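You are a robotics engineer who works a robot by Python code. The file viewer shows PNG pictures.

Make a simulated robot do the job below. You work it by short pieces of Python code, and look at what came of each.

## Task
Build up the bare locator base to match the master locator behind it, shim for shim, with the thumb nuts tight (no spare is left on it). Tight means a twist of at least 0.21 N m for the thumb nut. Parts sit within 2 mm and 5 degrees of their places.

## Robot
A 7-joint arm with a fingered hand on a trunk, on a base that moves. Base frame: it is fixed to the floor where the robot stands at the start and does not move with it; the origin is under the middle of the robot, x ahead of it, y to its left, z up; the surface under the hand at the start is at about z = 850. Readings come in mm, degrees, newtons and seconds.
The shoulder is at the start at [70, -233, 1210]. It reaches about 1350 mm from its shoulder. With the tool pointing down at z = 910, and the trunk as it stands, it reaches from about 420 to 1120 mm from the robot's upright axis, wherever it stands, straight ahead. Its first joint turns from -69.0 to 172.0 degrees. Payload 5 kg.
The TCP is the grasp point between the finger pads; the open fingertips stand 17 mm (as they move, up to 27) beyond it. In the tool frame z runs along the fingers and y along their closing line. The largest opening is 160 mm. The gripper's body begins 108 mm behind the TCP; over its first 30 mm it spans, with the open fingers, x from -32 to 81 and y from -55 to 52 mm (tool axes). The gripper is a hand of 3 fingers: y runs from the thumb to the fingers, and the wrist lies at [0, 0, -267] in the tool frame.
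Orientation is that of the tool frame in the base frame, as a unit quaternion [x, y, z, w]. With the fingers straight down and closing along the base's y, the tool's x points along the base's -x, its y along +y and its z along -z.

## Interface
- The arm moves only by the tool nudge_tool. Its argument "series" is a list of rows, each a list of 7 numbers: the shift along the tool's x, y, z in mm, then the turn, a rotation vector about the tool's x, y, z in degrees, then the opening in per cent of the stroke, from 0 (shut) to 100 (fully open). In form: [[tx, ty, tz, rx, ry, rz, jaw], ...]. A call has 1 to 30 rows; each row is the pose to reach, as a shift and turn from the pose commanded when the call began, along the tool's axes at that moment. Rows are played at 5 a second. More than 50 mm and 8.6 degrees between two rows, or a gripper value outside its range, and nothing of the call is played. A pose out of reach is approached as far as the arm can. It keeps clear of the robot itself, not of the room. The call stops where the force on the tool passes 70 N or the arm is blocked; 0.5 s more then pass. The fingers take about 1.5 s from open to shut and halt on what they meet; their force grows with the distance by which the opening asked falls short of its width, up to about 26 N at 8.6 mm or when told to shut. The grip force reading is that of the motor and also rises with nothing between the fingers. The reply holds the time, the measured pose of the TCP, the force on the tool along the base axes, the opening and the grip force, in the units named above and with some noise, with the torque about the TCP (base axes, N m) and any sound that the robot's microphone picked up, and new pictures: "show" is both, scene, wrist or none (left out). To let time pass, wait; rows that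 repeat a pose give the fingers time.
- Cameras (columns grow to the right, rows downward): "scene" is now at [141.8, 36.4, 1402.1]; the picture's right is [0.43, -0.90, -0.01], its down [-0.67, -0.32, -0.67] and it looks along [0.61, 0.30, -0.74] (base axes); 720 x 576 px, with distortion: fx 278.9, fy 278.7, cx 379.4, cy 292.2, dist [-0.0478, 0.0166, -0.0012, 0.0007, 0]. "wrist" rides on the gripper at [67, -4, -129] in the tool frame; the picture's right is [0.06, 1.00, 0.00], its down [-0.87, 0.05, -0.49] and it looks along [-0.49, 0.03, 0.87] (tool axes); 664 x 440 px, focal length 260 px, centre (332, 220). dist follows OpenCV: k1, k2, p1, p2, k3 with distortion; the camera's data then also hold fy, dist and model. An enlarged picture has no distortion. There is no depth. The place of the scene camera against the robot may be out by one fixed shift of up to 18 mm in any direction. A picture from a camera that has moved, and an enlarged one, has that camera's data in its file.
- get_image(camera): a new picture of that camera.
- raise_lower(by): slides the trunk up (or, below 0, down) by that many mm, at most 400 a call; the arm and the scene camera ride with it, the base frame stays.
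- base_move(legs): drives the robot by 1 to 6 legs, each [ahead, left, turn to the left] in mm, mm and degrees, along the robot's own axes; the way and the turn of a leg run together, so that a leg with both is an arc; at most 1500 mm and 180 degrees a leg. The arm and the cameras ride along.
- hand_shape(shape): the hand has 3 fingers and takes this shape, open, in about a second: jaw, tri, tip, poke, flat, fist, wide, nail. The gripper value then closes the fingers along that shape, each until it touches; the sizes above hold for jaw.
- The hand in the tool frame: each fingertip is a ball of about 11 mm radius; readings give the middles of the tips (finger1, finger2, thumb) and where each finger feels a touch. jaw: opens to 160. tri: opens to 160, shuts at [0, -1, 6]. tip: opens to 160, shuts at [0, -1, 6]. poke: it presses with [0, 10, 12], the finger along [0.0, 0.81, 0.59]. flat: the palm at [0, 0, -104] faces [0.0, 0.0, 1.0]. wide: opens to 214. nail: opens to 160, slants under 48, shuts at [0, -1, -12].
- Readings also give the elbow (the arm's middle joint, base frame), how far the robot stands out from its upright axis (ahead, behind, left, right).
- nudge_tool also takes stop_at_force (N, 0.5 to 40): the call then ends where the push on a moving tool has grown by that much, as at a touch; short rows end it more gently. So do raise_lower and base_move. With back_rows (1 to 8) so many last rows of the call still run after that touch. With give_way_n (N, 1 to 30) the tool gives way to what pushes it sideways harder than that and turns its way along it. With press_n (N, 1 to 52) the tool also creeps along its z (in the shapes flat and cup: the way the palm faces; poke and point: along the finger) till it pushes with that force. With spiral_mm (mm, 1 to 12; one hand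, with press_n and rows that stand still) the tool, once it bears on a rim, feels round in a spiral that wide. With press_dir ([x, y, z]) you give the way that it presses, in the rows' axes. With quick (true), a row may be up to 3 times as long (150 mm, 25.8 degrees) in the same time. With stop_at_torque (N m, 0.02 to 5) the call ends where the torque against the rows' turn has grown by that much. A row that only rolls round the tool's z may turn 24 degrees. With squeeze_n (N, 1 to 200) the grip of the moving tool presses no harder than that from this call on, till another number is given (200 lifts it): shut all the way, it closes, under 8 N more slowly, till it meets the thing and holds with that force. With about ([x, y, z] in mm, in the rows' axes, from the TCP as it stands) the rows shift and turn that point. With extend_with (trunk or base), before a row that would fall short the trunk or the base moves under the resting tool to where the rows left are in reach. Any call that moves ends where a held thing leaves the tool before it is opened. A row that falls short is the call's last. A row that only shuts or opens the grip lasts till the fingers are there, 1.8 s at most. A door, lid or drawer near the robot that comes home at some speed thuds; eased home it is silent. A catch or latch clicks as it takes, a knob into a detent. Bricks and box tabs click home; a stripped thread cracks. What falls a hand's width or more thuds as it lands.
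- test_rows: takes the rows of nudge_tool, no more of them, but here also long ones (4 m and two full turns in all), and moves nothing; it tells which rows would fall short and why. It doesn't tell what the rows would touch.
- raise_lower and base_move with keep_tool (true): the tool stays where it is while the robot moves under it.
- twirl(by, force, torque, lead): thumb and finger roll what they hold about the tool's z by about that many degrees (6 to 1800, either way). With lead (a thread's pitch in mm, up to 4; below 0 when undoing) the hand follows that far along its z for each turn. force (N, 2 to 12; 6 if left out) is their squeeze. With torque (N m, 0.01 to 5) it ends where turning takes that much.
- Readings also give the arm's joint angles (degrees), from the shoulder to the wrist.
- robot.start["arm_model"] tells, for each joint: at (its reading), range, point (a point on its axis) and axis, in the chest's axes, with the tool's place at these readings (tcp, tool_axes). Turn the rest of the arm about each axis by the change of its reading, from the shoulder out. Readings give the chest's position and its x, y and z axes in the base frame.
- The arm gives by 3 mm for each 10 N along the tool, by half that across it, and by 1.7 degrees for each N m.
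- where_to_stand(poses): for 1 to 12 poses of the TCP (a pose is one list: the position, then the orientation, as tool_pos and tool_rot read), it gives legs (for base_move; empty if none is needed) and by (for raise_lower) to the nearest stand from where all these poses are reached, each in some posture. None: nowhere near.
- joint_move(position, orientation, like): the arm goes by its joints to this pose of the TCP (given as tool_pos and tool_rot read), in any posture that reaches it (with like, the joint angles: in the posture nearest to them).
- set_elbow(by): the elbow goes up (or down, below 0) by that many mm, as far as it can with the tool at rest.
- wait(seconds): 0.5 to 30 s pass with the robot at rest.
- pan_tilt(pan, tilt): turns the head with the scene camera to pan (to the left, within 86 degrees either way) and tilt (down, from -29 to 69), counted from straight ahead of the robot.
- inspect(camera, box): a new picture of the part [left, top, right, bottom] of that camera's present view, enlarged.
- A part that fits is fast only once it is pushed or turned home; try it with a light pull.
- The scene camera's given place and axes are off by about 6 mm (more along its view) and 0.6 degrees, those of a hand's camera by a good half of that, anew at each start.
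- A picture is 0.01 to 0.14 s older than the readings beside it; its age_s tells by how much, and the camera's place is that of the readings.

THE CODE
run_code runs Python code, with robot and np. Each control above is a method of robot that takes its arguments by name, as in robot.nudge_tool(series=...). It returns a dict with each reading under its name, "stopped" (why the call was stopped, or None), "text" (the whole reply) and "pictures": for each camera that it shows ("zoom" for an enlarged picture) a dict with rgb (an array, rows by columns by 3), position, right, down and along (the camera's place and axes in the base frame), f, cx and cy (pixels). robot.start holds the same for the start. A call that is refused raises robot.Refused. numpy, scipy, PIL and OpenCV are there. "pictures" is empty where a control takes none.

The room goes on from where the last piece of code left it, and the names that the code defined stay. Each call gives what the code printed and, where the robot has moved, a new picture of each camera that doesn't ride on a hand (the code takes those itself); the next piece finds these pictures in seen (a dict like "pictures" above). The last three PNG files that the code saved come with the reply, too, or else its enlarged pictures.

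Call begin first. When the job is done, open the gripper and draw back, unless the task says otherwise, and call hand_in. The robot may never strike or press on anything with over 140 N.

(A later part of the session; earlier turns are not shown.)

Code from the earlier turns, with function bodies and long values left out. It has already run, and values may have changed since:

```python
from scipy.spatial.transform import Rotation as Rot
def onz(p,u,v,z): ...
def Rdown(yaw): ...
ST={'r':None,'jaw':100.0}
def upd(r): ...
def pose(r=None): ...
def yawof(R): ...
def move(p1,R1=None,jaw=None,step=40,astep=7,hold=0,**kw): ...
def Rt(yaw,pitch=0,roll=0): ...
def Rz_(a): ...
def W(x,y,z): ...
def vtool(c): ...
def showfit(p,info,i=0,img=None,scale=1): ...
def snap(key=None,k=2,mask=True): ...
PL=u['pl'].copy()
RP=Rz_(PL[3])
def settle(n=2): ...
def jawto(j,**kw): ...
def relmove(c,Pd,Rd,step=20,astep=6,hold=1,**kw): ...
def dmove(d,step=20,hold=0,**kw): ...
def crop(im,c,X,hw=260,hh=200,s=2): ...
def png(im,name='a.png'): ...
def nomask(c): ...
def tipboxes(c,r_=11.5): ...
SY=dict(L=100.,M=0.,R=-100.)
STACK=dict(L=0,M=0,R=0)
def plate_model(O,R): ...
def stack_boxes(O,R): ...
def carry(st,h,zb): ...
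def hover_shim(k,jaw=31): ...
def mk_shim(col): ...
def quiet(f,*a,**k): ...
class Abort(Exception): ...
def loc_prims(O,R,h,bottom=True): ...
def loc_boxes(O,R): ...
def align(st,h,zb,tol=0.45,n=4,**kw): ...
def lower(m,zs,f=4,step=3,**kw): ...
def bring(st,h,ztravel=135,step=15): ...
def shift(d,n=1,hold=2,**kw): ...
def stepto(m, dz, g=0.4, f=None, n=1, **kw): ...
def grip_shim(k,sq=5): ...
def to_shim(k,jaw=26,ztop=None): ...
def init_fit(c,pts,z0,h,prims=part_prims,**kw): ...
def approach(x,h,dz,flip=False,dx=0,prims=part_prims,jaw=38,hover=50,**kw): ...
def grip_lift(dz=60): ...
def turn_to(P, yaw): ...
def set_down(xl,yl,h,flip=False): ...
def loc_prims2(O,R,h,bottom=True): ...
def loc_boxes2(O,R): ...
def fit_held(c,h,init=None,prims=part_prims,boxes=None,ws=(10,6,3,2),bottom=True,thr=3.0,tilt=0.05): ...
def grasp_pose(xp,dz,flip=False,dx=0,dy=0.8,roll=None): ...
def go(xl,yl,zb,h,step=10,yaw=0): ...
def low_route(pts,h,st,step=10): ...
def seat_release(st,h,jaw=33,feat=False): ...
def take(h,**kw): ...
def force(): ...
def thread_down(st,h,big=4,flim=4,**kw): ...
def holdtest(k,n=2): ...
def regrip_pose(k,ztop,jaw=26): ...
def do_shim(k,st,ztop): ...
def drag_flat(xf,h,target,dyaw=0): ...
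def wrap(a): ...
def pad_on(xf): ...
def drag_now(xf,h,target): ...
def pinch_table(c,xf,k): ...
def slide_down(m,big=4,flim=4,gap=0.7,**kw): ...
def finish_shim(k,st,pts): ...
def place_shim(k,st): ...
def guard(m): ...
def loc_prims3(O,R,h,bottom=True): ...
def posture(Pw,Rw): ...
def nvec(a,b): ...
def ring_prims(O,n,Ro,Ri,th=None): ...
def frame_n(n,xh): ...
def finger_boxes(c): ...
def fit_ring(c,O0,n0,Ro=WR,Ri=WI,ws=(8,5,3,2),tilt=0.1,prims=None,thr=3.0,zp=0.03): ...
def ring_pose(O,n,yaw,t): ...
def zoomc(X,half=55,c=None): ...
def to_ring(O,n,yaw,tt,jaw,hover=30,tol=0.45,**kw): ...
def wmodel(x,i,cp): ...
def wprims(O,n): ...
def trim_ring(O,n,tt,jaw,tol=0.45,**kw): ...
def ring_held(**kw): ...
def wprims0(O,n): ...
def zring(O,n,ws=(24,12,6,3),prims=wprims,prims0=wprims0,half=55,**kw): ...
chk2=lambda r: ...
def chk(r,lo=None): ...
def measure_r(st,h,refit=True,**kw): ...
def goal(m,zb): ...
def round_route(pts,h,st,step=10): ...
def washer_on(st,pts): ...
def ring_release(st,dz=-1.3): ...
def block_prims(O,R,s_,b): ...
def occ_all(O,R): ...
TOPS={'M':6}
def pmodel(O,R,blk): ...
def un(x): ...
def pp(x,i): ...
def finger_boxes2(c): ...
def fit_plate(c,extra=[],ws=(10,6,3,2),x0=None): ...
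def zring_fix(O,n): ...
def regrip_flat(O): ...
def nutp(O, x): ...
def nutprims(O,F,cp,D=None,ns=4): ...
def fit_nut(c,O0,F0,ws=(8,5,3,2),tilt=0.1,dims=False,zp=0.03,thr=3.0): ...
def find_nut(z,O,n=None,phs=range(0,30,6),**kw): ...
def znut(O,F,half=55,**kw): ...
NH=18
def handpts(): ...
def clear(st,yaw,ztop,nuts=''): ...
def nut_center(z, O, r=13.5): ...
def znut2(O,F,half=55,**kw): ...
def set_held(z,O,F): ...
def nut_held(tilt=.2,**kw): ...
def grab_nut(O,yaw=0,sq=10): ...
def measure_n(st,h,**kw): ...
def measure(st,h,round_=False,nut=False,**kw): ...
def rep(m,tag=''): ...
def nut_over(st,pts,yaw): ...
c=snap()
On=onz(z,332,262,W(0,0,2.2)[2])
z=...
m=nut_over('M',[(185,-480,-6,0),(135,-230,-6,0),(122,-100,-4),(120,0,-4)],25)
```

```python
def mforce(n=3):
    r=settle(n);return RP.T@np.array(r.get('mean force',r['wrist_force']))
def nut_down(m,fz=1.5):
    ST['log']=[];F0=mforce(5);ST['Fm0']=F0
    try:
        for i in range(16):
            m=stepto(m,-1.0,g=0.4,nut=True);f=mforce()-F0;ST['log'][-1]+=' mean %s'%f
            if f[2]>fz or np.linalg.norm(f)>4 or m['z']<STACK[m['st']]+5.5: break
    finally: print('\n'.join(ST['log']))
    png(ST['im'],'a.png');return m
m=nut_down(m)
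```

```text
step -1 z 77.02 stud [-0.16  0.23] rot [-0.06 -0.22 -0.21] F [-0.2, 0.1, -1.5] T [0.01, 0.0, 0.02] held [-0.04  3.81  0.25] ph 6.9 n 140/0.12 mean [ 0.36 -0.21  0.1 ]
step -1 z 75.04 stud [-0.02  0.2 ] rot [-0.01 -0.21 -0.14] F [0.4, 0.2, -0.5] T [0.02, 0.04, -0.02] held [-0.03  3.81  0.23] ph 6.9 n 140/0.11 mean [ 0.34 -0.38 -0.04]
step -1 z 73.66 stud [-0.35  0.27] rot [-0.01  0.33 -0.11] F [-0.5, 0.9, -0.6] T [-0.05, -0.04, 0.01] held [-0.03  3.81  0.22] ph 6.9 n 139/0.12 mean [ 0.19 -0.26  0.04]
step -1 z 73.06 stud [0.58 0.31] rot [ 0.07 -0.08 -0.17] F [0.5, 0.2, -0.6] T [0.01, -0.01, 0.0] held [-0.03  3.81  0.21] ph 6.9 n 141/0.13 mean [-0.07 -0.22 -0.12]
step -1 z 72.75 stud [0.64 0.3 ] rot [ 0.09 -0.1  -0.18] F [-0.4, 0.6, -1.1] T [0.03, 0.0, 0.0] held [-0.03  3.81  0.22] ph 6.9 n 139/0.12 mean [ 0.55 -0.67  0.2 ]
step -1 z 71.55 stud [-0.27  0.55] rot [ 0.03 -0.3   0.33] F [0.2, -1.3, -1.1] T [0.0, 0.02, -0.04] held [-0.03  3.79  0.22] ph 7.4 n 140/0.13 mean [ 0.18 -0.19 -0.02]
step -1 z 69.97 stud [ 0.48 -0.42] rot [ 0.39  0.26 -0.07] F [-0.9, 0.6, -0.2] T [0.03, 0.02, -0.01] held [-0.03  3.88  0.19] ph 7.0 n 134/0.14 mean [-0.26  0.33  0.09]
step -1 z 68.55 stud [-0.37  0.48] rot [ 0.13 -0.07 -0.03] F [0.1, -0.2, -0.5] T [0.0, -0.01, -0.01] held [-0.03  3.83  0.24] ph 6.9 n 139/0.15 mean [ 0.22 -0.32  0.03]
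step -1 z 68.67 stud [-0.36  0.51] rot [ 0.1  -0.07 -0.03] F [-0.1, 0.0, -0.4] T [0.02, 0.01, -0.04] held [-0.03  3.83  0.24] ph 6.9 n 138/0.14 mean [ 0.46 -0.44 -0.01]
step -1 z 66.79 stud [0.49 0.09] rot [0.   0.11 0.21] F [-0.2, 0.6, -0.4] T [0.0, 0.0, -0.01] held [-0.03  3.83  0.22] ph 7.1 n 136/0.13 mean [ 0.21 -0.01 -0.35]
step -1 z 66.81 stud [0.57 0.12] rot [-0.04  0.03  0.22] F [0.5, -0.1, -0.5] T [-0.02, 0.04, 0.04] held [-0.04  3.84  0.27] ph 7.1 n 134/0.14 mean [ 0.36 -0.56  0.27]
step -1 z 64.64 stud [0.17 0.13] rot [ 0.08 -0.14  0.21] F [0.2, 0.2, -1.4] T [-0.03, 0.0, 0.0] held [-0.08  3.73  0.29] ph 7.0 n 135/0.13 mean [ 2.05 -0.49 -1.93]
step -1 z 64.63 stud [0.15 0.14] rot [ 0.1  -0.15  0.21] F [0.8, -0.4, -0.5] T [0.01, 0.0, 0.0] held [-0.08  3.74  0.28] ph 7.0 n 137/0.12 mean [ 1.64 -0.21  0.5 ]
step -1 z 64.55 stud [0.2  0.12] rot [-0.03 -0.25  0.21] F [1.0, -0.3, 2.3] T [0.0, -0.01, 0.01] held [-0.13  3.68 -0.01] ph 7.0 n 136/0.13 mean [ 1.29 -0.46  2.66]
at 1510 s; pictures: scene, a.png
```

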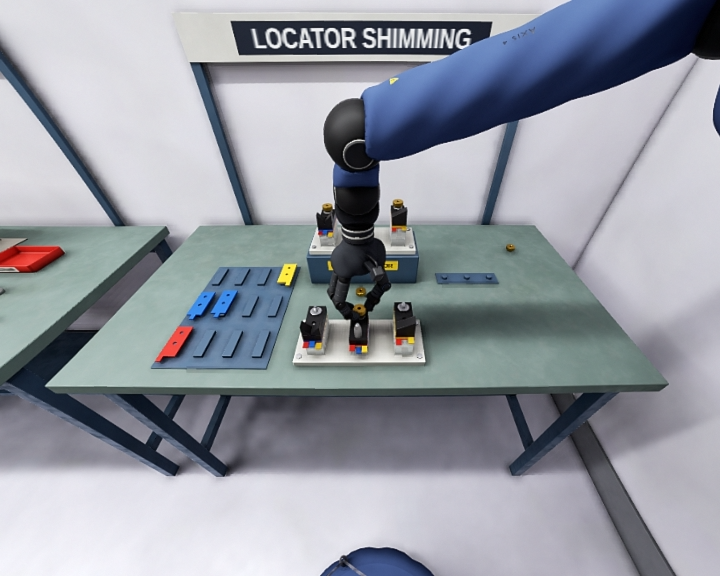

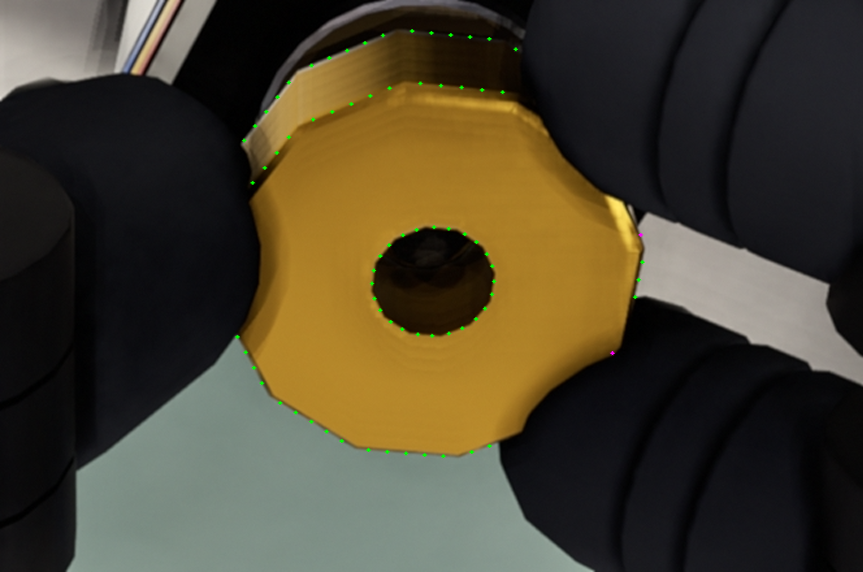

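```python
def spin(ang,about,dz=0,jaw=None,step=7.5,hold=0,dxy=(0,0,0),**kw):
    # turn clockwise (seen from above) by ang about the vertical through `about` (tool axes)
    jaw=ST['jaw'] if jaw is None else jaw;ST['jaw']=jaw
    R=ST.get('Rl',None);ax=ST['axis'];n=int(np.ceil(abs(ang)/step-1e-6))
    rows=[list(map(float,np.r_[(ax*dz+np.array(dxy))*k/n,ax*ang*k/n,jaw])) for k in range(1,n+1)]
    return upd(robot.nudge_tool(series=rows+[rows[-1]]*hold,about=list(map(float,about)),**kw))
def mtorque(n=8):
    # mean force and torque from repeated readings, torque taken about the nut axis (clockwise resistance > 0)
    T=[];Fs=[]
    for i in range(n):
        r=settle(1);T.append(r['wrist_torque']);Fs.append(r['wrist_force'])
    return np.mean(Fs,0),np.mean(T,0),np.std(T,0)
P,R=vtool(m['c']);ST['axis']=R.T@(-m['Rp'][:,2]);print(ST['axis'])
ab=ST['held'][0]+ST['axis']*6
r=spin(70,ab,dz=0.25,stop_at_torque=0.12);print(r['text'])
ST['yaw']=-45;ST['log']=[];m=quiet(measure,'M',NH,nut=True);rep(m);print(ST['log'],mforce());png(ST['imp'],'a.png')
```

```text
[-0.01 -0.02  1.  ]
clock: 1512.6
tool_pos: [432.5, 144.2, 946.6]
tool_rot: [0.297, 0.955, 0.011, -0.004]
wrist_force: [2.6, 2.0, 3.4]
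wrist_torque: [0.04, -0.07, 0.0]
opening: 18.9
gripper_force: 10.3
shape: tip
fingertips: [[15.4, 18.9, 6.3], [-15.2, 21.5, 6.7], [-0.7, -20.1, 4.3]]
touch: [[8.6, 14.1, 6.7], [-9.6, 13.3, 6.6], [0.6, -10.1, 4.5]]
joint angles: [114.7, 18.4, -106.3, 117.6, -70.8, 16.5, 143.2]
elbow: [457.3, -277.4, 1424.5]
joints allow a turn about the tool's z of: [30.0, -320.0]
trunk travel left (down, up): [-595.0, 345.0]
robot x, y, heading: [-165.9, -2.1, 9.7]
stands out: [686.0, 280.0, 280.0, 460.0]
chest position: [-162.9, -4.1, 1206.8]
chest axes: [[0.9855, 0.1694, -0.0047], [-0.1694, 0.9855, 0.0019], [0.0049, -0.0011, 1.0]]
head pan, tilt: [0.1, 41.9]
[' z 63.72 stud [ 0.11 -0.52] rot [-0.58  0.49 -0.22] F [2.6, 2.0, 3.4] T [0.04, -0.07, 0.0] held [-0.34  4.41  0.24] ph 26.8 n 120/0.26'] [2.12 3.06 1.17]
at 1513 s; pictures: scene, a.png
```

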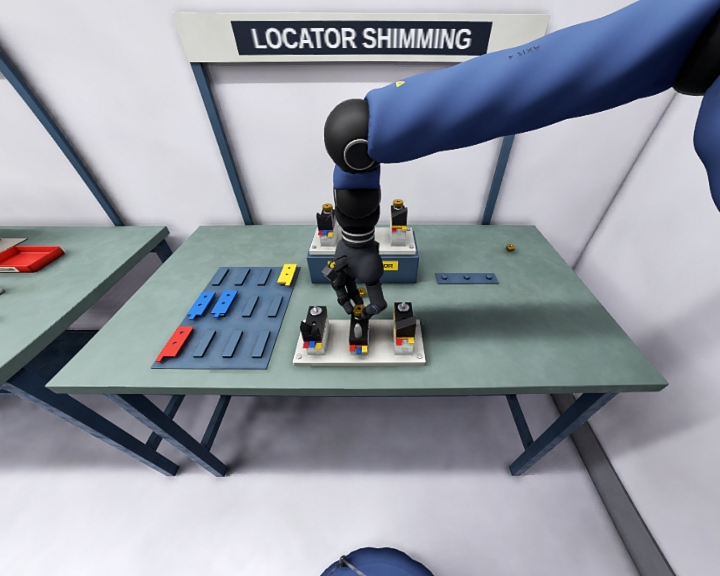

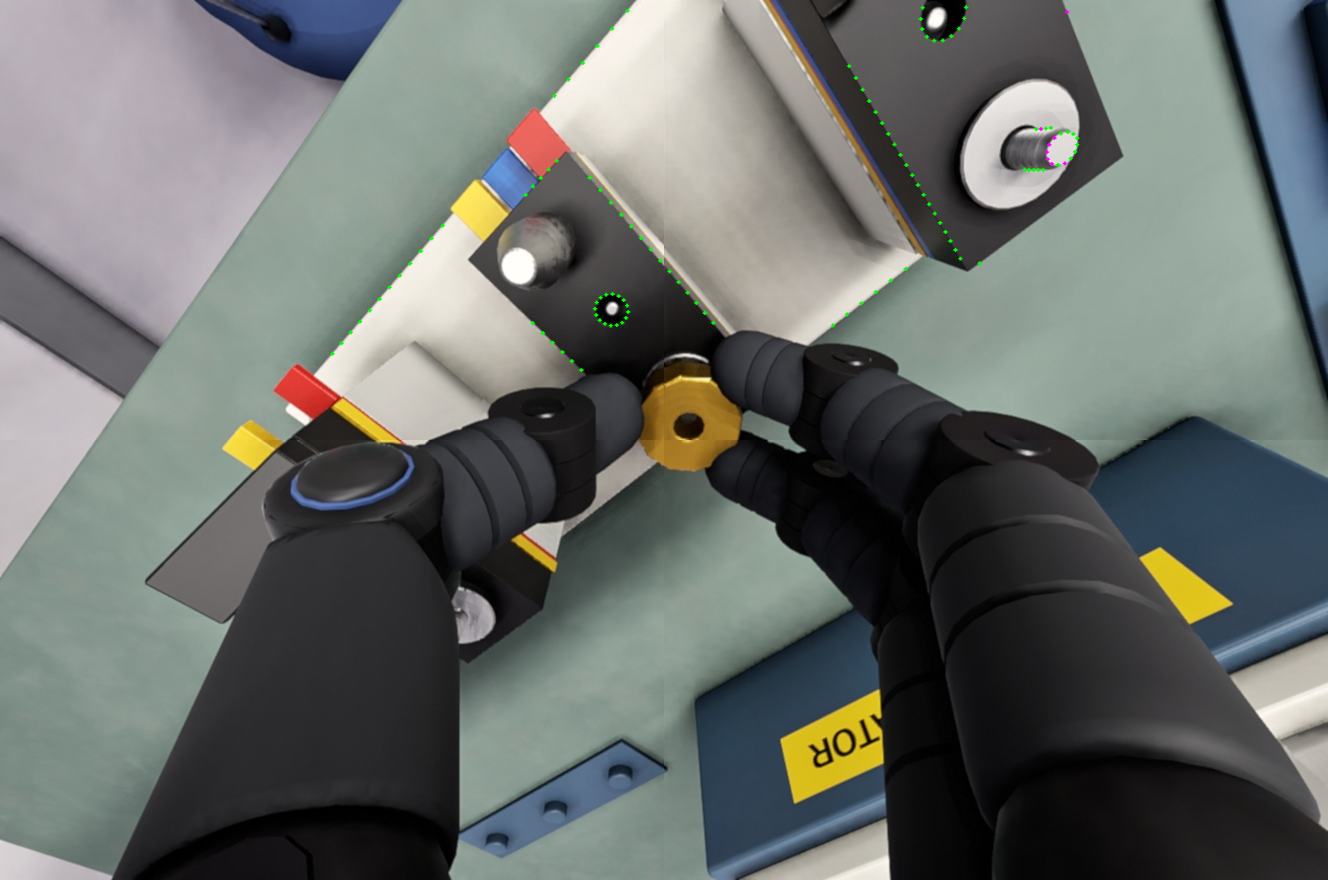

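```python
TN=np.array([0,3.2,0.]);Y0,Y1=18,-42
def look_nut(st):
    c=snap();P,R=vtool(c);Op,Rp,i2=quiet(fit_plate,c,[(ST['NO'],RP,[-18,-18,-19],[18,18,1])],ws=(8,5,3,2))
    O=Op+Rp@[25,SY[st],ST['NZ']];F=Rp@Rz_(ST['NPH']);z=zoomc(O,55)
    O2,F2,info=quiet(fit_nut,z,O,F,ws=(10,5,3,2),tilt=1)
    if (abs(info['e'][0])<.6).sum()<50: O2,F2,info=quiet(find_nut,z,O,Rp[:,2],tilt=1)
    o=Rp.T@(O2-Op)-[25,SY[st],0];Fl=Rp.T@F2;ph=np.degrees(np.arctan2(Fl[1,0],Fl[0,0]))%30
    ST['im']=showfit(z,info,scale=1.3);ST['imp']=showfit(c,i2);ST['NO']=O2;ST['NZ']=o[2];ST['NPH']=ph;inl=int((abs(info['e'][0])<.6).sum())
    return dict(c=c,O=O2,Op=Op,Rp=Rp,o=o,ph=ph,t=R.T@(O2-P),tilt=np.degrees(Fl[:2,2]),inl=inl,yaw=wrap(yawof(Rp.T@R)),ax=R.T@-Rp[:,2])
def nline(k,tag): print('%s top %s ph %.1f tilt %s in tool %s yaw %.1f inl %d'%(tag,k['o'],k['ph'],k['tilt'],k['t'],k['yaw'],k['inl']))
def centre(st,k,yaw,tol=0.8):
    for it in range(4):
        if it>0 or k is None: k=look_nut(st)
        if np.abs(k['t']-TN).max()<tol and abs(k['yaw']-yaw)<1.5 and np.abs(k['ax'][:2]).max()<.012: break
        P0,R0=vtool(k['c']);Rd=k['Rp']@Rdown(yaw);Pd=k['O']-Rd@TN;g=0.7
        d=R0.T@(Pd-P0)*g;rv=np.degrees(Rot.from_matrix(R0.T@Rd).as_rotvec())*(1 if it==0 else g);n=int(np.ceil(np.linalg.norm(rv)/7.5))
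        rows=[list(map(float,np.r_[d*j/n,rv*j/n,ST['jaw']])) for j in range(1,n+1)]
        upd(robot.nudge_tool(series=rows+[rows[-1]]));k=None if it<3 else look_nut(st)
    return k
def regrip(st,back=60,sq=8,yaw=None):
    upd(robot.nudge_tool(series=[[0,0,0,0,0,0,20.]]*2));ST['jaw']=20
    r=spin(-back,ST['ab'],step=8.5,stop_at_torque=0.25)
    if r['stopped']: raise Abort('on the way back: '+r['stopped'])
    k=centre(st,None,Y0 if yaw is None else yaw);nline(k,'open')
    if k['inl']<40 or np.abs(k['o'][:2]).max()>1.5 or np.abs(k['tilt']).max()>3: raise Abort('nut not as expected')
    ST['jaw']=0;r=upd(robot.nudge_tool(series=[[0,0,0,0,0,0,0.]]*3,squeeze_n=sq))
    ST['axis']=k['ax'];ST['ab']=k['t']+k['ax']*6
    if r['opening']<14: raise Abort('no nut in the grip')
    return k
def stroke(st,ang=60,tq=0.12,step=7.5):
    r=spin(ang,ST['ab'],dz=1.25*ang/360,step=step,stop_at_torque=tq)
    print('   turn: F',r['wrist_force'],'T',r['wrist_torque'],'open',r['opening'],'gf',r['gripper_force'],'yaw %.1f'%wrap(yawof(pose()[1])-PL[3]),r['stopped'] or '',r.get('sound',r.get('sounds','')))
    ST['NPH']=(ST['NPH']-ang)%30;return r
ST['NO']=m['O'];ST['NZ']=m['top'][2];ST['NPH']=m['ph'];ST['ab']=ST['held'][0]+ST['axis']*6
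k=regrip('M',63);r=stroke('M')
for i in range(3):
    k=regrip('M');r=stroke('M')
    if r['stopped']: break
png(ST['im'],'a.png');png(ST['imp'],'b.png')
```

```text
open top [ 0.35  0.19 81.68] ph 26.7 tilt [0.22 0.12] in tool [0.03 2.82 0.26] yaw 17.6 inl 73
   turn: F [-0.3, 3.4, -0.6] T [0.01, -0.02, 0.06] open 21.0 gf 7.8 yaw -42.2  
open top [ 0.26  0.15 81.72] ph 5.1 tilt [0.07 0.3 ] in tool [-0.32  3.96 -0.57] yaw 17.7 inl 73
   turn: F [2.6, 0.4, 0.4] T [-0.03, -0.03, 0.01] open 19.9 gf 8.3 yaw -42.4  
open top [ 0.32  0.14 81.47] ph 11.5 tilt [0.26 0.11] in tool [-0.17  3.02  0.51] yaw 17.7 inl 76
   turn: F [-2.1, 0.3, -0.5] T [-0.04, 0.02, 0.06] open 19.8 gf 7.9 yaw -41.8  
open top [ 0.3   0.15 81.3 ] ph 11.1 tilt [0.28 0.09] in tool [-0.01  3.06 -0.19] yaw 18.0 inl 75
   turn: F [-1.0, -0.9, 0.4] T [0.0, 0.0, 0.01] open 16.7 gf 5.3 yaw -42.2
at 1542 s; pictures: scene, a.png, b.png
```

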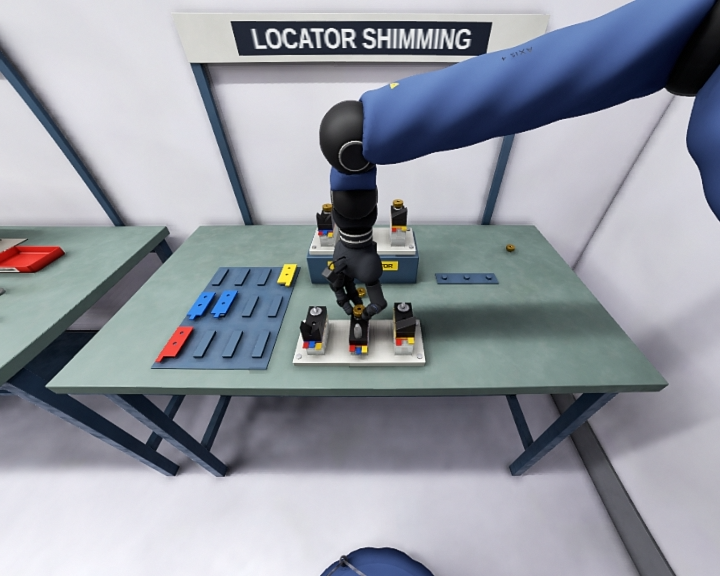

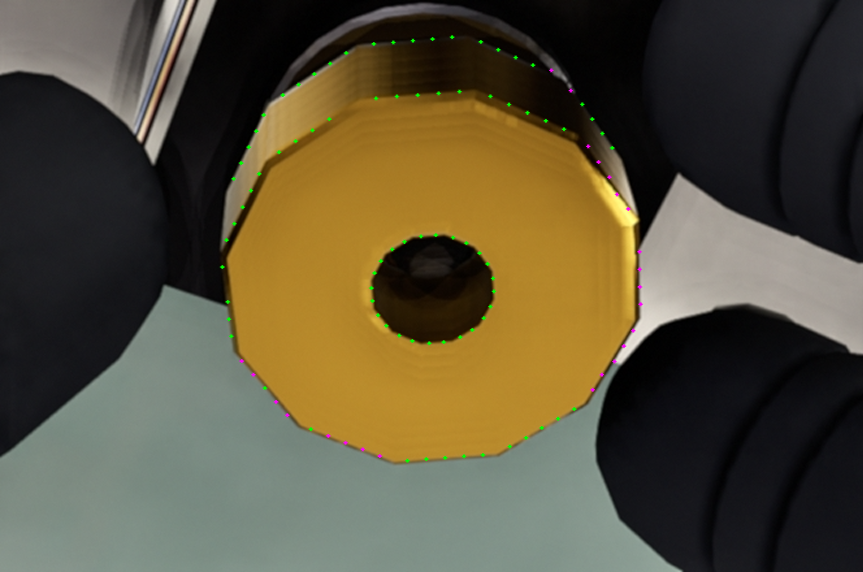

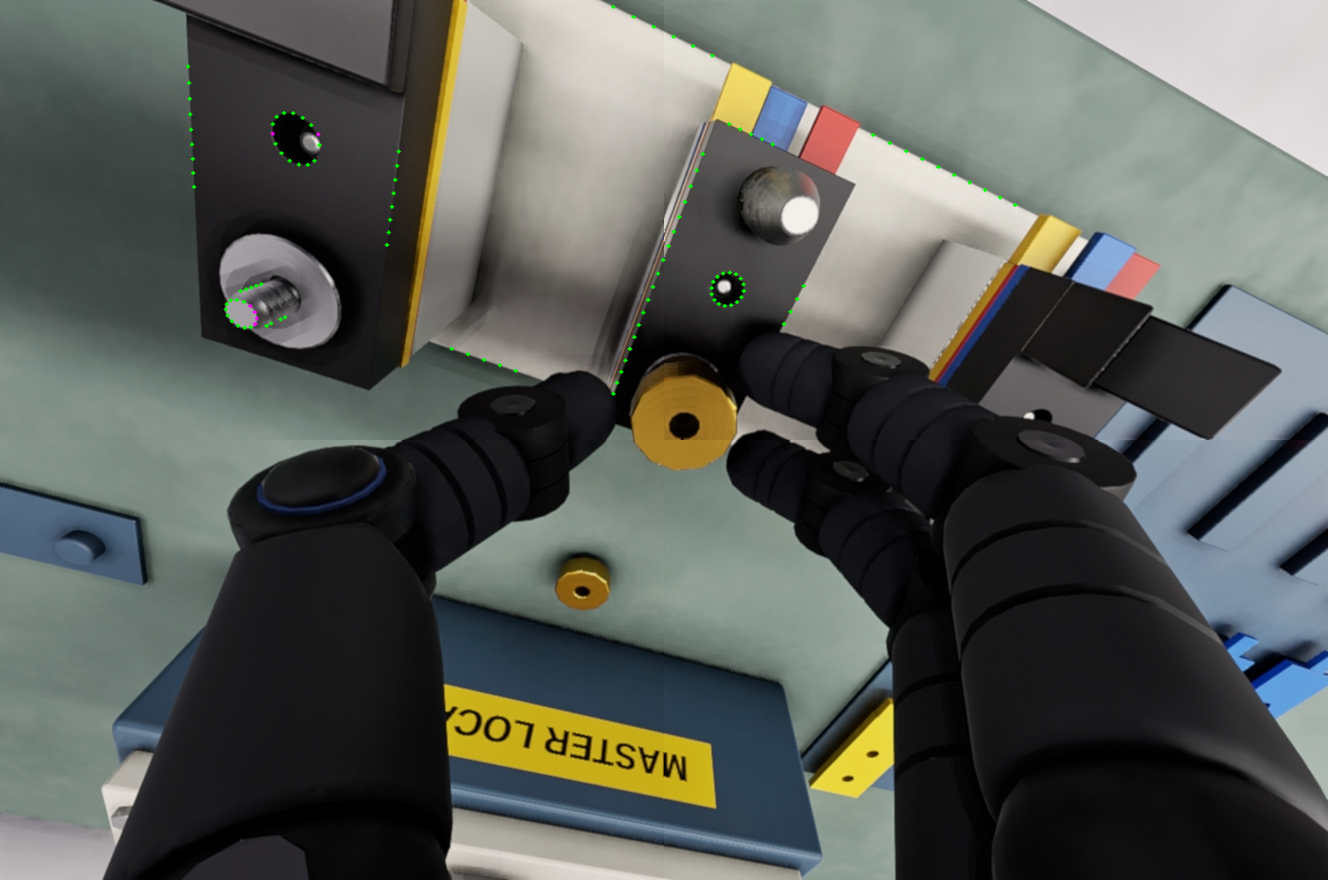

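```python
for i in range(18):
    k=regrip('M');r=stroke('M')
    if r['stopped'] or r['wrist_torque'][2]>0.13: break
print(r['text']);png(ST['im'],'a.png')
```

```text
open top [ 0.28  0.15 81.1 ] ph 12.6 tilt [0.28 0.11] in tool [-0.19  3.29 -0.54] yaw 18.1 inl 73
   turn: F [-1.2, 1.4, -0.2] T [0.02, 0.0, 0.01] open 18.2 gf 6.0 yaw -42.0  
open top [ 0.33  0.16 80.81] ph 21.0 tilt [ 0.32 -0.06] in tool [-0.47  2.85  0.04] yaw 18.1 inl 68
   turn: F [-0.4, 0.9, 0.8] T [0.04, -0.02, 0.02] open 18.7 gf 7.9 yaw -42.3  
open top [ 0.29  0.15 80.73] ph 4.9 tilt [0.32 0.1 ] in tool [-0.25  3.98  0.38] yaw 18.0 inl 76
   turn: F [2.4, 2.1, 0.0] T [0.02, -0.03, 0.0] open 19.5 gf 7.8 yaw -42.3  
open top [ 0.22  0.13 80.74] ph 13.3 tilt [0.19 0.12] in tool [-0.24  3.81  0.53] yaw 17.8 inl 72
   turn: F [0.6, -0.3, -0.5] T [0.02, 0.0, 0.03] open 20.8 gf 7.7 yaw -42.1  
open top [ 0.35  0.18 80.19] ph 13.4 tilt [0.24 0.14] in tool [-0.13  2.71  0.63] yaw 17.8 inl 78
   turn: F [-1.6, 1.0, 0.2] T [0.02, -0.01, 0.05] open 19.3 gf 7.4 yaw -42.1  
open top [ 0.33  0.16 80.03] ph 14.1 tilt [0.25 0.1 ] in tool [-0.4   3.    0.08] yaw 18.3 inl 78
   turn: F [1.8, 0.1, -0.2] T [0.04, -0.06, 0.01] open 19.9 gf 6.0 yaw -41.8  
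open top [ 0.12  0.04 80.52] ph 23.2 tilt [-0.09 -0.22] in tool [ 0.44  2.76 -0.62] yaw 18.2 inl 90
   turn: F [3.0, 1.1, 0.3] T [0.05, -0.04, 0.07] open 18.5 gf 8.1 yaw -42.1  
open top [ 0.17  0.08 80.12] ph 4.4 tilt [ 0.16 -0.08] in tool [ 0.16  2.67 -0.24] yaw 17.6 inl 75
   turn: F [-1.6, 1.7, 0.7] T [-0.01, 0.01, 0.02] open 19.6 gf 7.9 yaw -42.3  
open top [ 0.1   0.07 80.13] ph 13.3 tilt [-0.12 -0.09] in tool [ 0.2   3.57 -0.37] yaw 18.0 inl 86
   turn: F [-0.5, 2.5, -0.8] T [0.01, 0.0, 0.05] open 21.1 gf 8.1 yaw -42.3  
open top [ 0.27  0.11 79.55] ph 12.4 tilt [0.21 0.03] in tool [0.48 3.47 0.53] yaw 18.0 inl 78
   turn: F [1.2, 3.6, 0.8] T [0.05, -0.02, 0.04] open 17.9 gf 8.1 yaw -42.4  
open top [ 0.34  0.16 79.07] ph 12.8 tilt [0.26 0.05] in tool [ 0.21  3.24 -0.11] yaw 17.9 inl 79
   turn: F [-1.7, 2.1, 0.1] T [-0.03, 0.0, 0.02] open 19.2 gf 7.3 yaw -42.3  
open top [ 0.12  0.05 79.5 ] ph 21.5 tilt [-0.12 -0.19] in tool [ 0.54  3.41 -0.69] yaw 18.0 inl 87
   turn: F [-1.4, 3.7, 0.1] T [-0.01, -0.01, 0.05] open 18.7 gf 7.9 yaw -42.1  
open top [ 0.22  0.11 79.04] ph 2.9 tilt [ 0.42 -0.08] in tool [ 0.26  3.37 -0.37] yaw 18.0 inl 70
   turn: F [2.6, 2.1, 0.2] T [0.04, -0.04, 0.02] open 22.0 gf 7.3 yaw -42.1  
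open top [ 0.32  0.14 78.6 ] ph 7.3 tilt [0.25 0.12] in tool [ 0.3   3.17 -0.46] yaw 17.7 inl 79
   turn: F [2.7, 0.6, -0.6] T [0.01, 0.0, 0.01] open 20.3 gf 7.4 yaw -42.1  
open top [ 0.18  0.11 78.71] ph 6.2 tilt [ 0.18 -0.02] in tool [ 0.04  2.77 -0.53] yaw 18.0 inl 76
   turn: F [-1.2, 3.5, -0.7] T [0.03, 0.02, 0.01] open 17.6 gf 8.1 yaw -42.2  
open top [ 0.27  0.14 78.29] ph 9.7 tilt [0.25 0.05] in tool [-0.15  2.71  0.69] yaw 18.0 inl 74
   turn: F [-0.7, 2.0, 2.4] T [0.03, 0.01, 0.03] open 19.9 gf 8.3 yaw -42.3  
open top [ 0.24  0.11 78.27] ph 18.6 tilt [ 0.06 -0.02] in tool [0.61 2.86 0.32] yaw 18.3 inl 73
   turn: F [1.5, 5.8, 0.2] T [0.0, 0.02, 0.03] open 20.3 gf 8.0 yaw -42.1  
open top [ 0.21  0.11 78.09] ph 23.8 tilt [ 0.78 -0.52] in tool [ 0.37  3.03 -0.5 ] yaw 17.9 inl 71
   turn: F [-1.7, 3.2, 0.0] T [-0.01, 0.02, 0.07] open 19.4 gf 8.4 yaw -42.3  
clock: 1673.1
tool_pos: [434.8, 143.9, 943.4]
tool_rot: [0.273, 0.962, 0.001, 0.003]
wrist_force: [-1.7, 3.2, 0.0]
wrist_torque: [-0.01, 0.02, 0.07]
opening: 19.4
gripper_force: 8.4
shape: tip
fingertips: [[15.6, 19.5, 6.0], [-15.7, 19.9, 6.6], [0.0, -21.1, 4.6]]
touch: [[8.0, 15.2, 6.1], [-9.3, 12.0, 5.8], [2.1, -11.9, 4.2]]
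joint angles: [116.8, 16.8, -109.3, 117.3, -68.7, 17.2, 140.7]
elbow: [451.8, -262.5, 1439.8]
joints allow a turn about the tool's z of: [30.0, -320.0]
trunk travel left (down, up): [-596.0, 344.0]
robot x, y, heading: [-165.9, -2.1, 9.7]
stands out: [685.0, 280.0, 280.0, 448.0]
chest position: [-162.9, -4.6, 1204.4]
chest axes: [[0.9855, 0.1696, -0.0045], [-0.1696, 0.9855, 0.002], [0.0047, -0.0012, 1.0]]
head pan, tilt: [0.1, 41.9]
at 1673 s; pictures: scene, a.png
```

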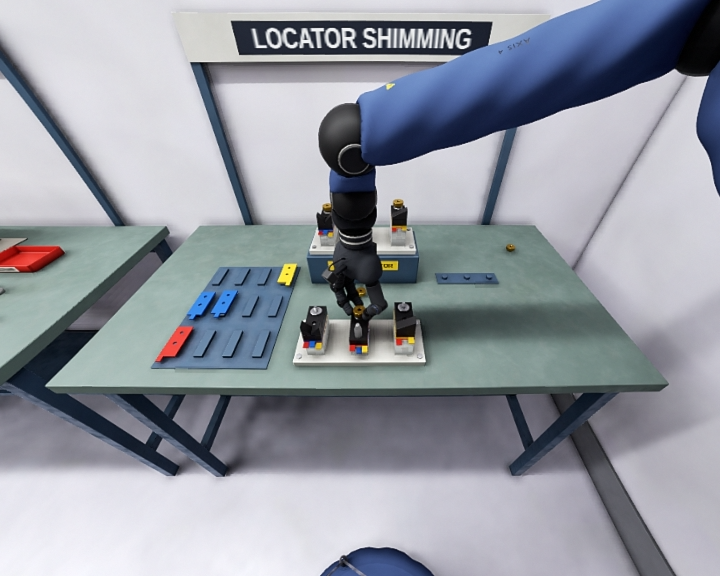

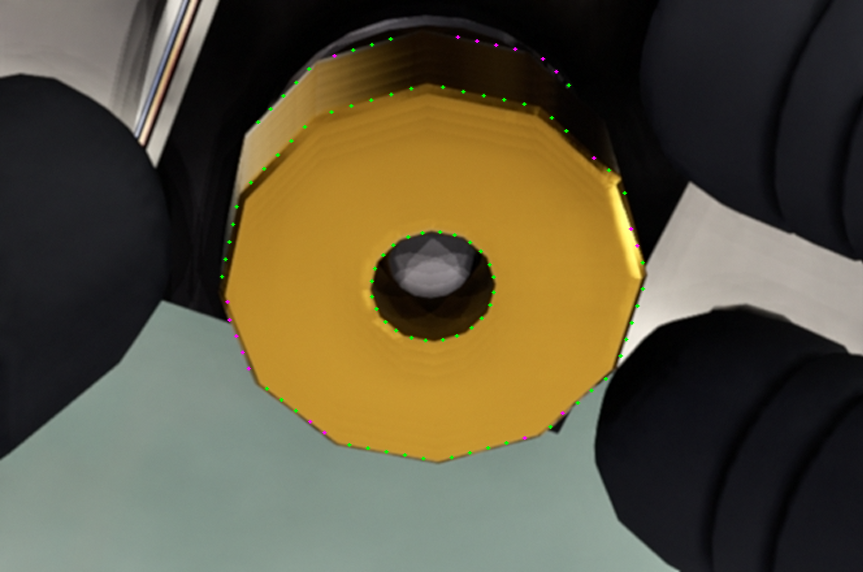

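```python
for i in range(8):
    k=regrip('M');r=stroke('M',step=5)
    if r['stopped'] or r['wrist_torque'][2]>0.12: break
print(r['text']);png(ST['im'],'a.png')
```

```text
open top [ 0.36  0.17 77.53] ph 21.1 tilt [ 0.26 -0.07] in tool [ 0.09  3.01 -0.06] yaw 17.8 inl 67
   turn: F [1.6, 1.5, 1.0] T [0.02, -0.01, 0.02] open 17.7 gf 7.1 yaw -42.2  
open top [ 0.15  0.11 77.74] ph 27.6 tilt [ 0.8  -0.34] in tool [0.59 3.17 0.1 ] yaw 18.2 inl 69
   turn: F [-2.1, 1.1, 0.3] T [0.02, -0.02, 0.14] open 19.9 gf 8.0 yaw -42.3  
clock: 1690.0
tool_pos: [432.5, 145.1, 944.6]
tool_rot: [0.273, 0.962, 0.0, -0.002]
wrist_force: [-2.1, 1.1, 0.3]
wrist_torque: [0.02, -0.02, 0.14]
opening: 19.9
gripper_force: 8.0
shape: tip
fingertips: [[14.6, 19.2, 5.7], [-14.7, 20.4, 5.1], [-0.6, -20.4, 4.3]]
touch: [[9.2, 12.8, 5.6], [-9.0, 13.6, 6.1], [1.5, -9.8, 4.2]]
joint angles: [116.6, 16.8, -109.3, 117.1, -68.6, 17.6, 140.6]
elbow: [453.5, -264.7, 1436.5]
joints allow a turn about the tool's z of: [30.0, -320.0]
trunk travel left (down, up): [-596.0, 344.0]
robot x, y, heading: [-165.9, -2.1, 9.7]
stands out: [685.0, 280.0, 280.0, 448.0]
chest position: [-162.7, -4.0, 1205.2]
chest axes: [[0.9855, 0.1695, -0.0044], [-0.1695, 0.9855, 0.0021], [0.0047, -0.0013, 1.0]]
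head pan, tilt: [0.1, 41.9]
at 1690 s; pictures: scene, a.png
```

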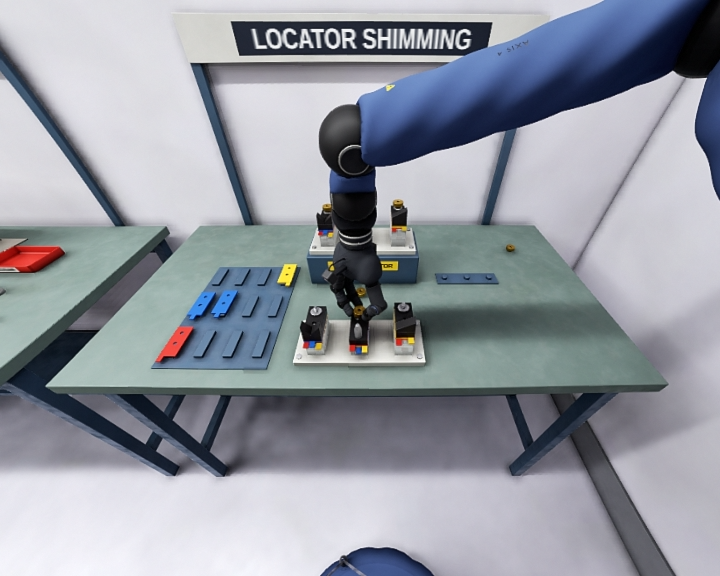

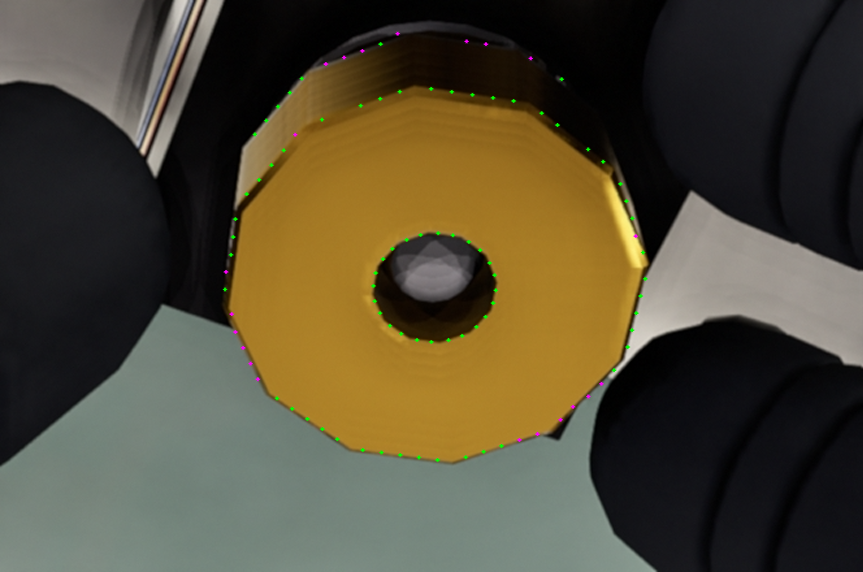

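```python
def ntorque(n=4):
    T=[];Fs=[]
    for i in range(n):
        r=robot.nudge_tool(series=[[0,0,0,0,0,0,float(ST['jaw'])]]) if i else ST['r'];upd(r);T.append(r['wrist_torque']);Fs.append(r['wrist_force'])
    F=np.mean(Fs,0);T=np.mean(T,0);R=pose()[1];return (T+np.cross(-R@ST['ab']/1000,F))[2],F
def tighten(st,goal=0.33,maxang=54,sq=20,da=3,back=60):
    k=regrip(st,back,sq=sq);settle(4);t0,F=ntorque(5);print('grip',ST['r']['opening'],ST['r']['gripper_force'],ST['r'].get('touch'),'T0 %.3f'%t0,F);a=0;tq=t0
    while a<maxang:
        d=da if tq<goal-.08 else da/2
        r=spin(d,ST['ab'],dz=0,hold=1);a+=d;tq,F=ntorque(3)
        s=[l for l in r['text'].split('\n') if 'sound' in l or 'heard' in l]
        print('  %4.1f T %.3f F %s gf %.1f'%(a,tq,F,r['gripper_force']),s or '',r['stopped'] or '')
        if tq>goal or s or r['stopped']: break
    tq,F=ntorque(8);kk=look_nut(st);nline(kk,'held');print('torque held %.3f after %.1f deg'%(tq,a));ST['a']=a;return tq
tq=tighten('M');png(ST['im'],'a.png')
```

```text
open top [ 0.22  0.18 77.39] ph 14.2 tilt [0.18 0.08] in tool [-0.47  2.87 -0.79] yaw 17.9 inl 70
grip 20.3 20.4 [[10.7, 11.9, 4.5], [-8.5, 15.8, 6.4], [-0.6, -11.5, 4.1]] T0 -0.048 [ 0.5  -1.2   0.16]
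   3.0 T 0.013 F [ 0.33 -1.87  0.5 ] gf 19.7  
   6.0 T 0.085 F [-0.23 -1.3  -0.17] gf 20.0  
   9.0 T 0.108 F [-0.53 -1.17  0.03] gf 19.7  
  12.0 T 0.117 F [-0.47 -3.3   0.03] gf 20.5  
  15.0 T 0.096 F [-0.1  -3.5  -0.03] gf 19.8  
  18.0 T 0.119 F [ 0.77 -3.93 -0.5 ] gf 20.3  
  21.0 T 0.129 F [-0.37 -2.33  0.17] gf 20.1  
  24.0 T 0.140 F [-1.47 -4.    0.4 ] gf 20.2  
  27.0 T 0.147 F [-0.37 -3.07 -0.13] gf 20.4  
  30.0 T 0.113 F [-0.7  -2.67 -0.17] gf 19.6  
  33.0 T 0.138 F [-1.07 -1.53  0.3 ] gf 20.4  
  36.0 T 0.110 F [-1.   -3.73  0.27] gf 19.4  
  39.0 T 0.144 F [-2.57 -4.9  -0.47] gf 20.0  
  42.0 T 0.135 F [-1.3 -4.6 -0.3] gf 19.4  
  45.0 T 0.139 F [ 0.03 -2.07 -0.2 ] gf 19.8  
  48.0 T 0.149 F [-0.43 -2.63  0.5 ] gf 20.2  
  51.0 T 0.150 F [-0.67 -3.    0.13] gf 20.4  
  54.0 T 0.161 F [-0.37 -3.3   0.63] gf 20.6  
held top [-0.4  -0.12 78.27] ph 29.9 tilt [ 1.39 -0.19] in tool [ 0.25  3.23 -2.01] yaw -36.0 inl 45
torque held 0.157 after 54.0 deg
at 1720 s; pictures: scene, a.png
```

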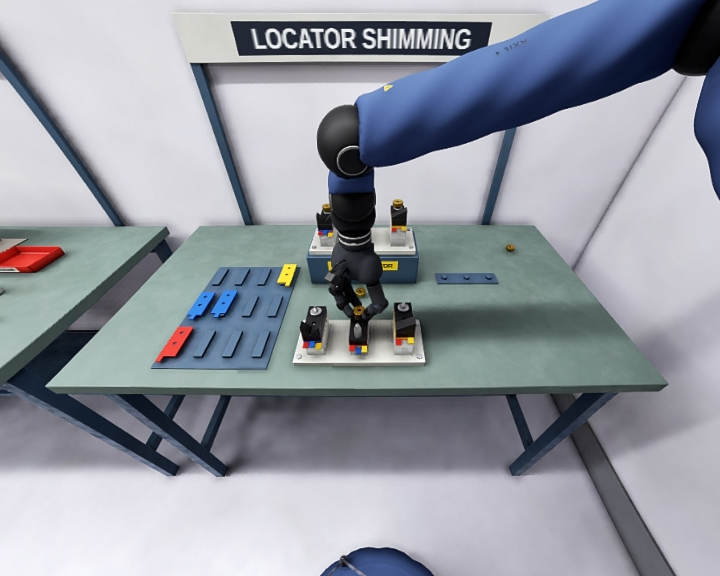

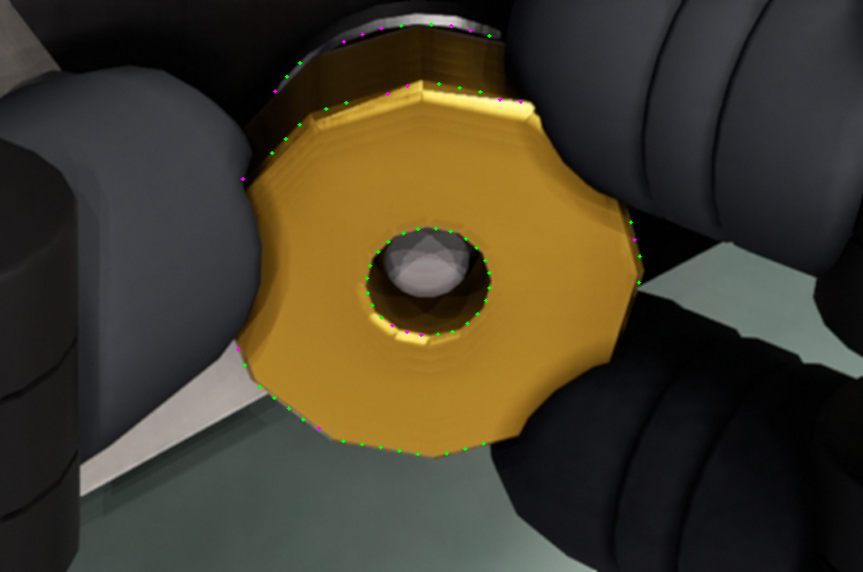

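```python
tq=tighten('M',goal=0.31,maxang=60,da=5,back=54)
if tq<0.26: tq=tighten('M',goal=0.31,maxang=60,da=5,back=ST['a'])
png(ST['im'],'a.png')
```

```text
open top [-0.06  0.14 77.74] ph 0.8 tilt [-0.19 -0.06] in tool [ 0.26  2.73 -0.62] yaw 17.8 inl 86
grip 17.9 20.2 [[10.0, 12.4, 6.2], [-8.7, 15.2, 6.2], [-0.8, -11.2, 4.7]] T0 -0.080 [ 0.38 -0.84 -0.2 ]
   5.0 T 0.073 F [ 4.13 -2.63  0.13] gf 20.3  
  10.0 T 0.115 F [ 1.7  -2.73 -0.63] gf 20.2  
  15.0 T 0.157 F [-0.57 -1.47 -0.3 ] gf 20.5  
  20.0 T 0.179 F [-0.2  -0.8  -0.03] gf 19.8  
  25.0 T 0.165 F [-0.67 -0.23  0.27] gf 20.3  
  30.0 T 0.171 F [-0.87  0.27  0.5 ] gf 20.3  
  35.0 T 0.186 F [-1.4   0.83  0.4 ] gf 20.4  
  40.0 T 0.214 F [-2.33 -0.33  0.23] gf 19.6  
  45.0 T 0.196 F [-3.9  -0.57 -0.03] gf 19.4  
  50.0 T 0.204 F [-4.63 -0.03  0.3 ] gf 20.0  
  55.0 T 0.242 F [-4.53 -0.17  1.23] gf 20.5  
  57.5 T 0.250 F [-3.73  0.57 -0.2 ] gf 20.6  
  60.0 T 0.253 F [-4.03  0.4   0.17] gf 19.9  
held top [ 0.1  -0.4  77.18] ph 13.2 tilt [0.49 0.28] in tool [-0.26  3.55 -0.58] yaw -41.5 inl 52
torque held 0.237 after 60.0 deg
open top [ 0.11  0.2  77.17] ph 14.6 tilt [0.24 0.01] in tool [0.23 3.69 0.46] yaw 17.7 inl 71
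grip 18.3 20.2 [[10.5, 13.2, 6.0], [-9.3, 15.7, 6.0], [-2.3, -10.4, 5.1]] T0 -0.089 [ 3.36  0.34 -0.06]
   5.0 T 0.085 F [ 1.5  -1.67 -0.03] gf 19.4  
  10.0 T 0.178 F [-0.07 -3.9  -0.03] gf 20.3  
  15.0 T 0.252 F [-1.2  -3.17  0.17] gf 20.4  
  17.5 T 0.223 F [-2.73 -3.97  0.37] gf 20.1  
  22.5 T 0.253 F [-0.63 -2.13 -0.27] gf 20.0  
  25.0 T 0.242 F [-1.07 -0.67  0.4 ] gf 20.3  
  27.5 T 0.246 F [-0.13 -1.27  0.5 ] gf 19.9  
  30.0 T 0.264 F [-0.57 -3.27  0.9 ] gf 20.0  
  32.5 T 0.266 F [-0.3  -0.5   0.63] gf 20.0  
  35.0 T 0.277 F [-0.9   0.13 -0.13] gf 20.2  
  37.5 T 0.281 F [-0.67 -0.13  0.03] gf 20.1  
  40.0 T 0.309 F [-1.97  0.1   0.  ] gf 19.8  
  42.5 T 0.291 F [-1.47  0.77 -0.03] gf 19.8  
  45.0 T 0.310 F [-0.77  0.67 -0.23] gf 20.0  
held top [ 0.14 -0.35 77.08] ph 17.5 tilt [ 0.22 -0.15] in tool [-0.82  4.29 -0.12] yaw -26.7 inl 54
torque held 0.301 after 45.0 deg
at 1770 s; pictures: scene, a.png
```

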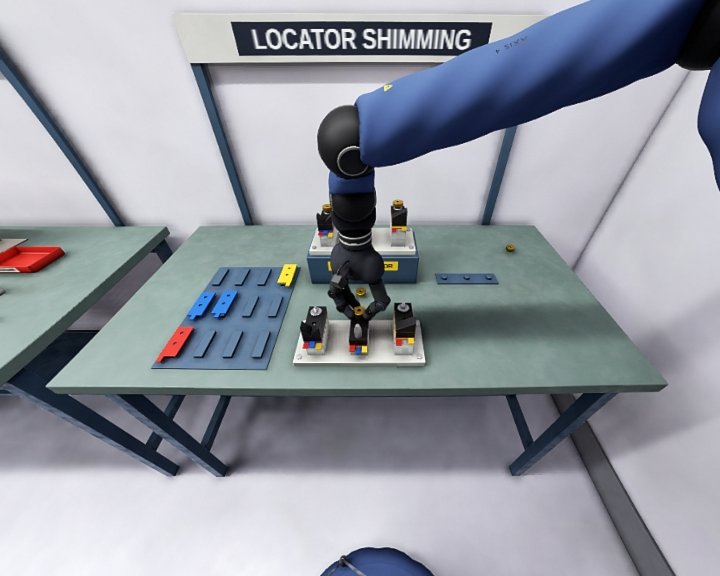

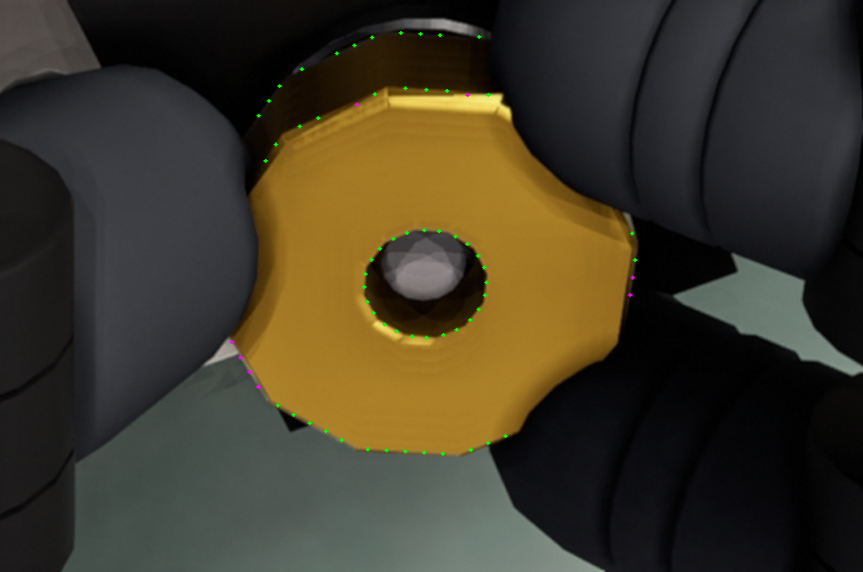

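```python
for i in range(4):
    r=spin(2.5,ST['ab'],hold=1);tq,F=ntorque(4);print('%.3f'%tq,F)
    if tq>.33: break
tq,F=ntorque(10);print('held %.3f'%tq);TQ={'M':tq}
def nut_release(st):
    upd(robot.nudge_tool(series=[[0,0,0,0,0,0,22.]]*3));ST['jaw']=22;t0,F=ntorque(10);print('free zero %.3f'%t0,F)
    k=look_nut(st);nline(k,'released');png(ST['im'],'a.png');TOPS[st]=22
    shift([0,0,60],n=6,hold=0,stop_at_force=6);return k
k=nut_release('M')
move(W(60,-20,170),Rt(PL[3]),step=20,hold=1)
c=snap();png(c['rgb'],'b.png')
```

```text
0.302 [-1.45  0.1   0.35]
0.316 [-0.97  0.23  0.72]
0.324 [-3.05  0.2   0.85]
0.326 [-1.68  0.75  0.25]
held 0.327
free zero -0.004 [ 0.31 -0.13 -0.02]
released top [ 0.02 -0.34 77.18] ph 9.4 tilt [ 0.23 -0.27] in tool [-0.44  4.24 -0.62] yaw -37.0 inl 73
at 1788 s; pictures: scene, a.png, b.png
```

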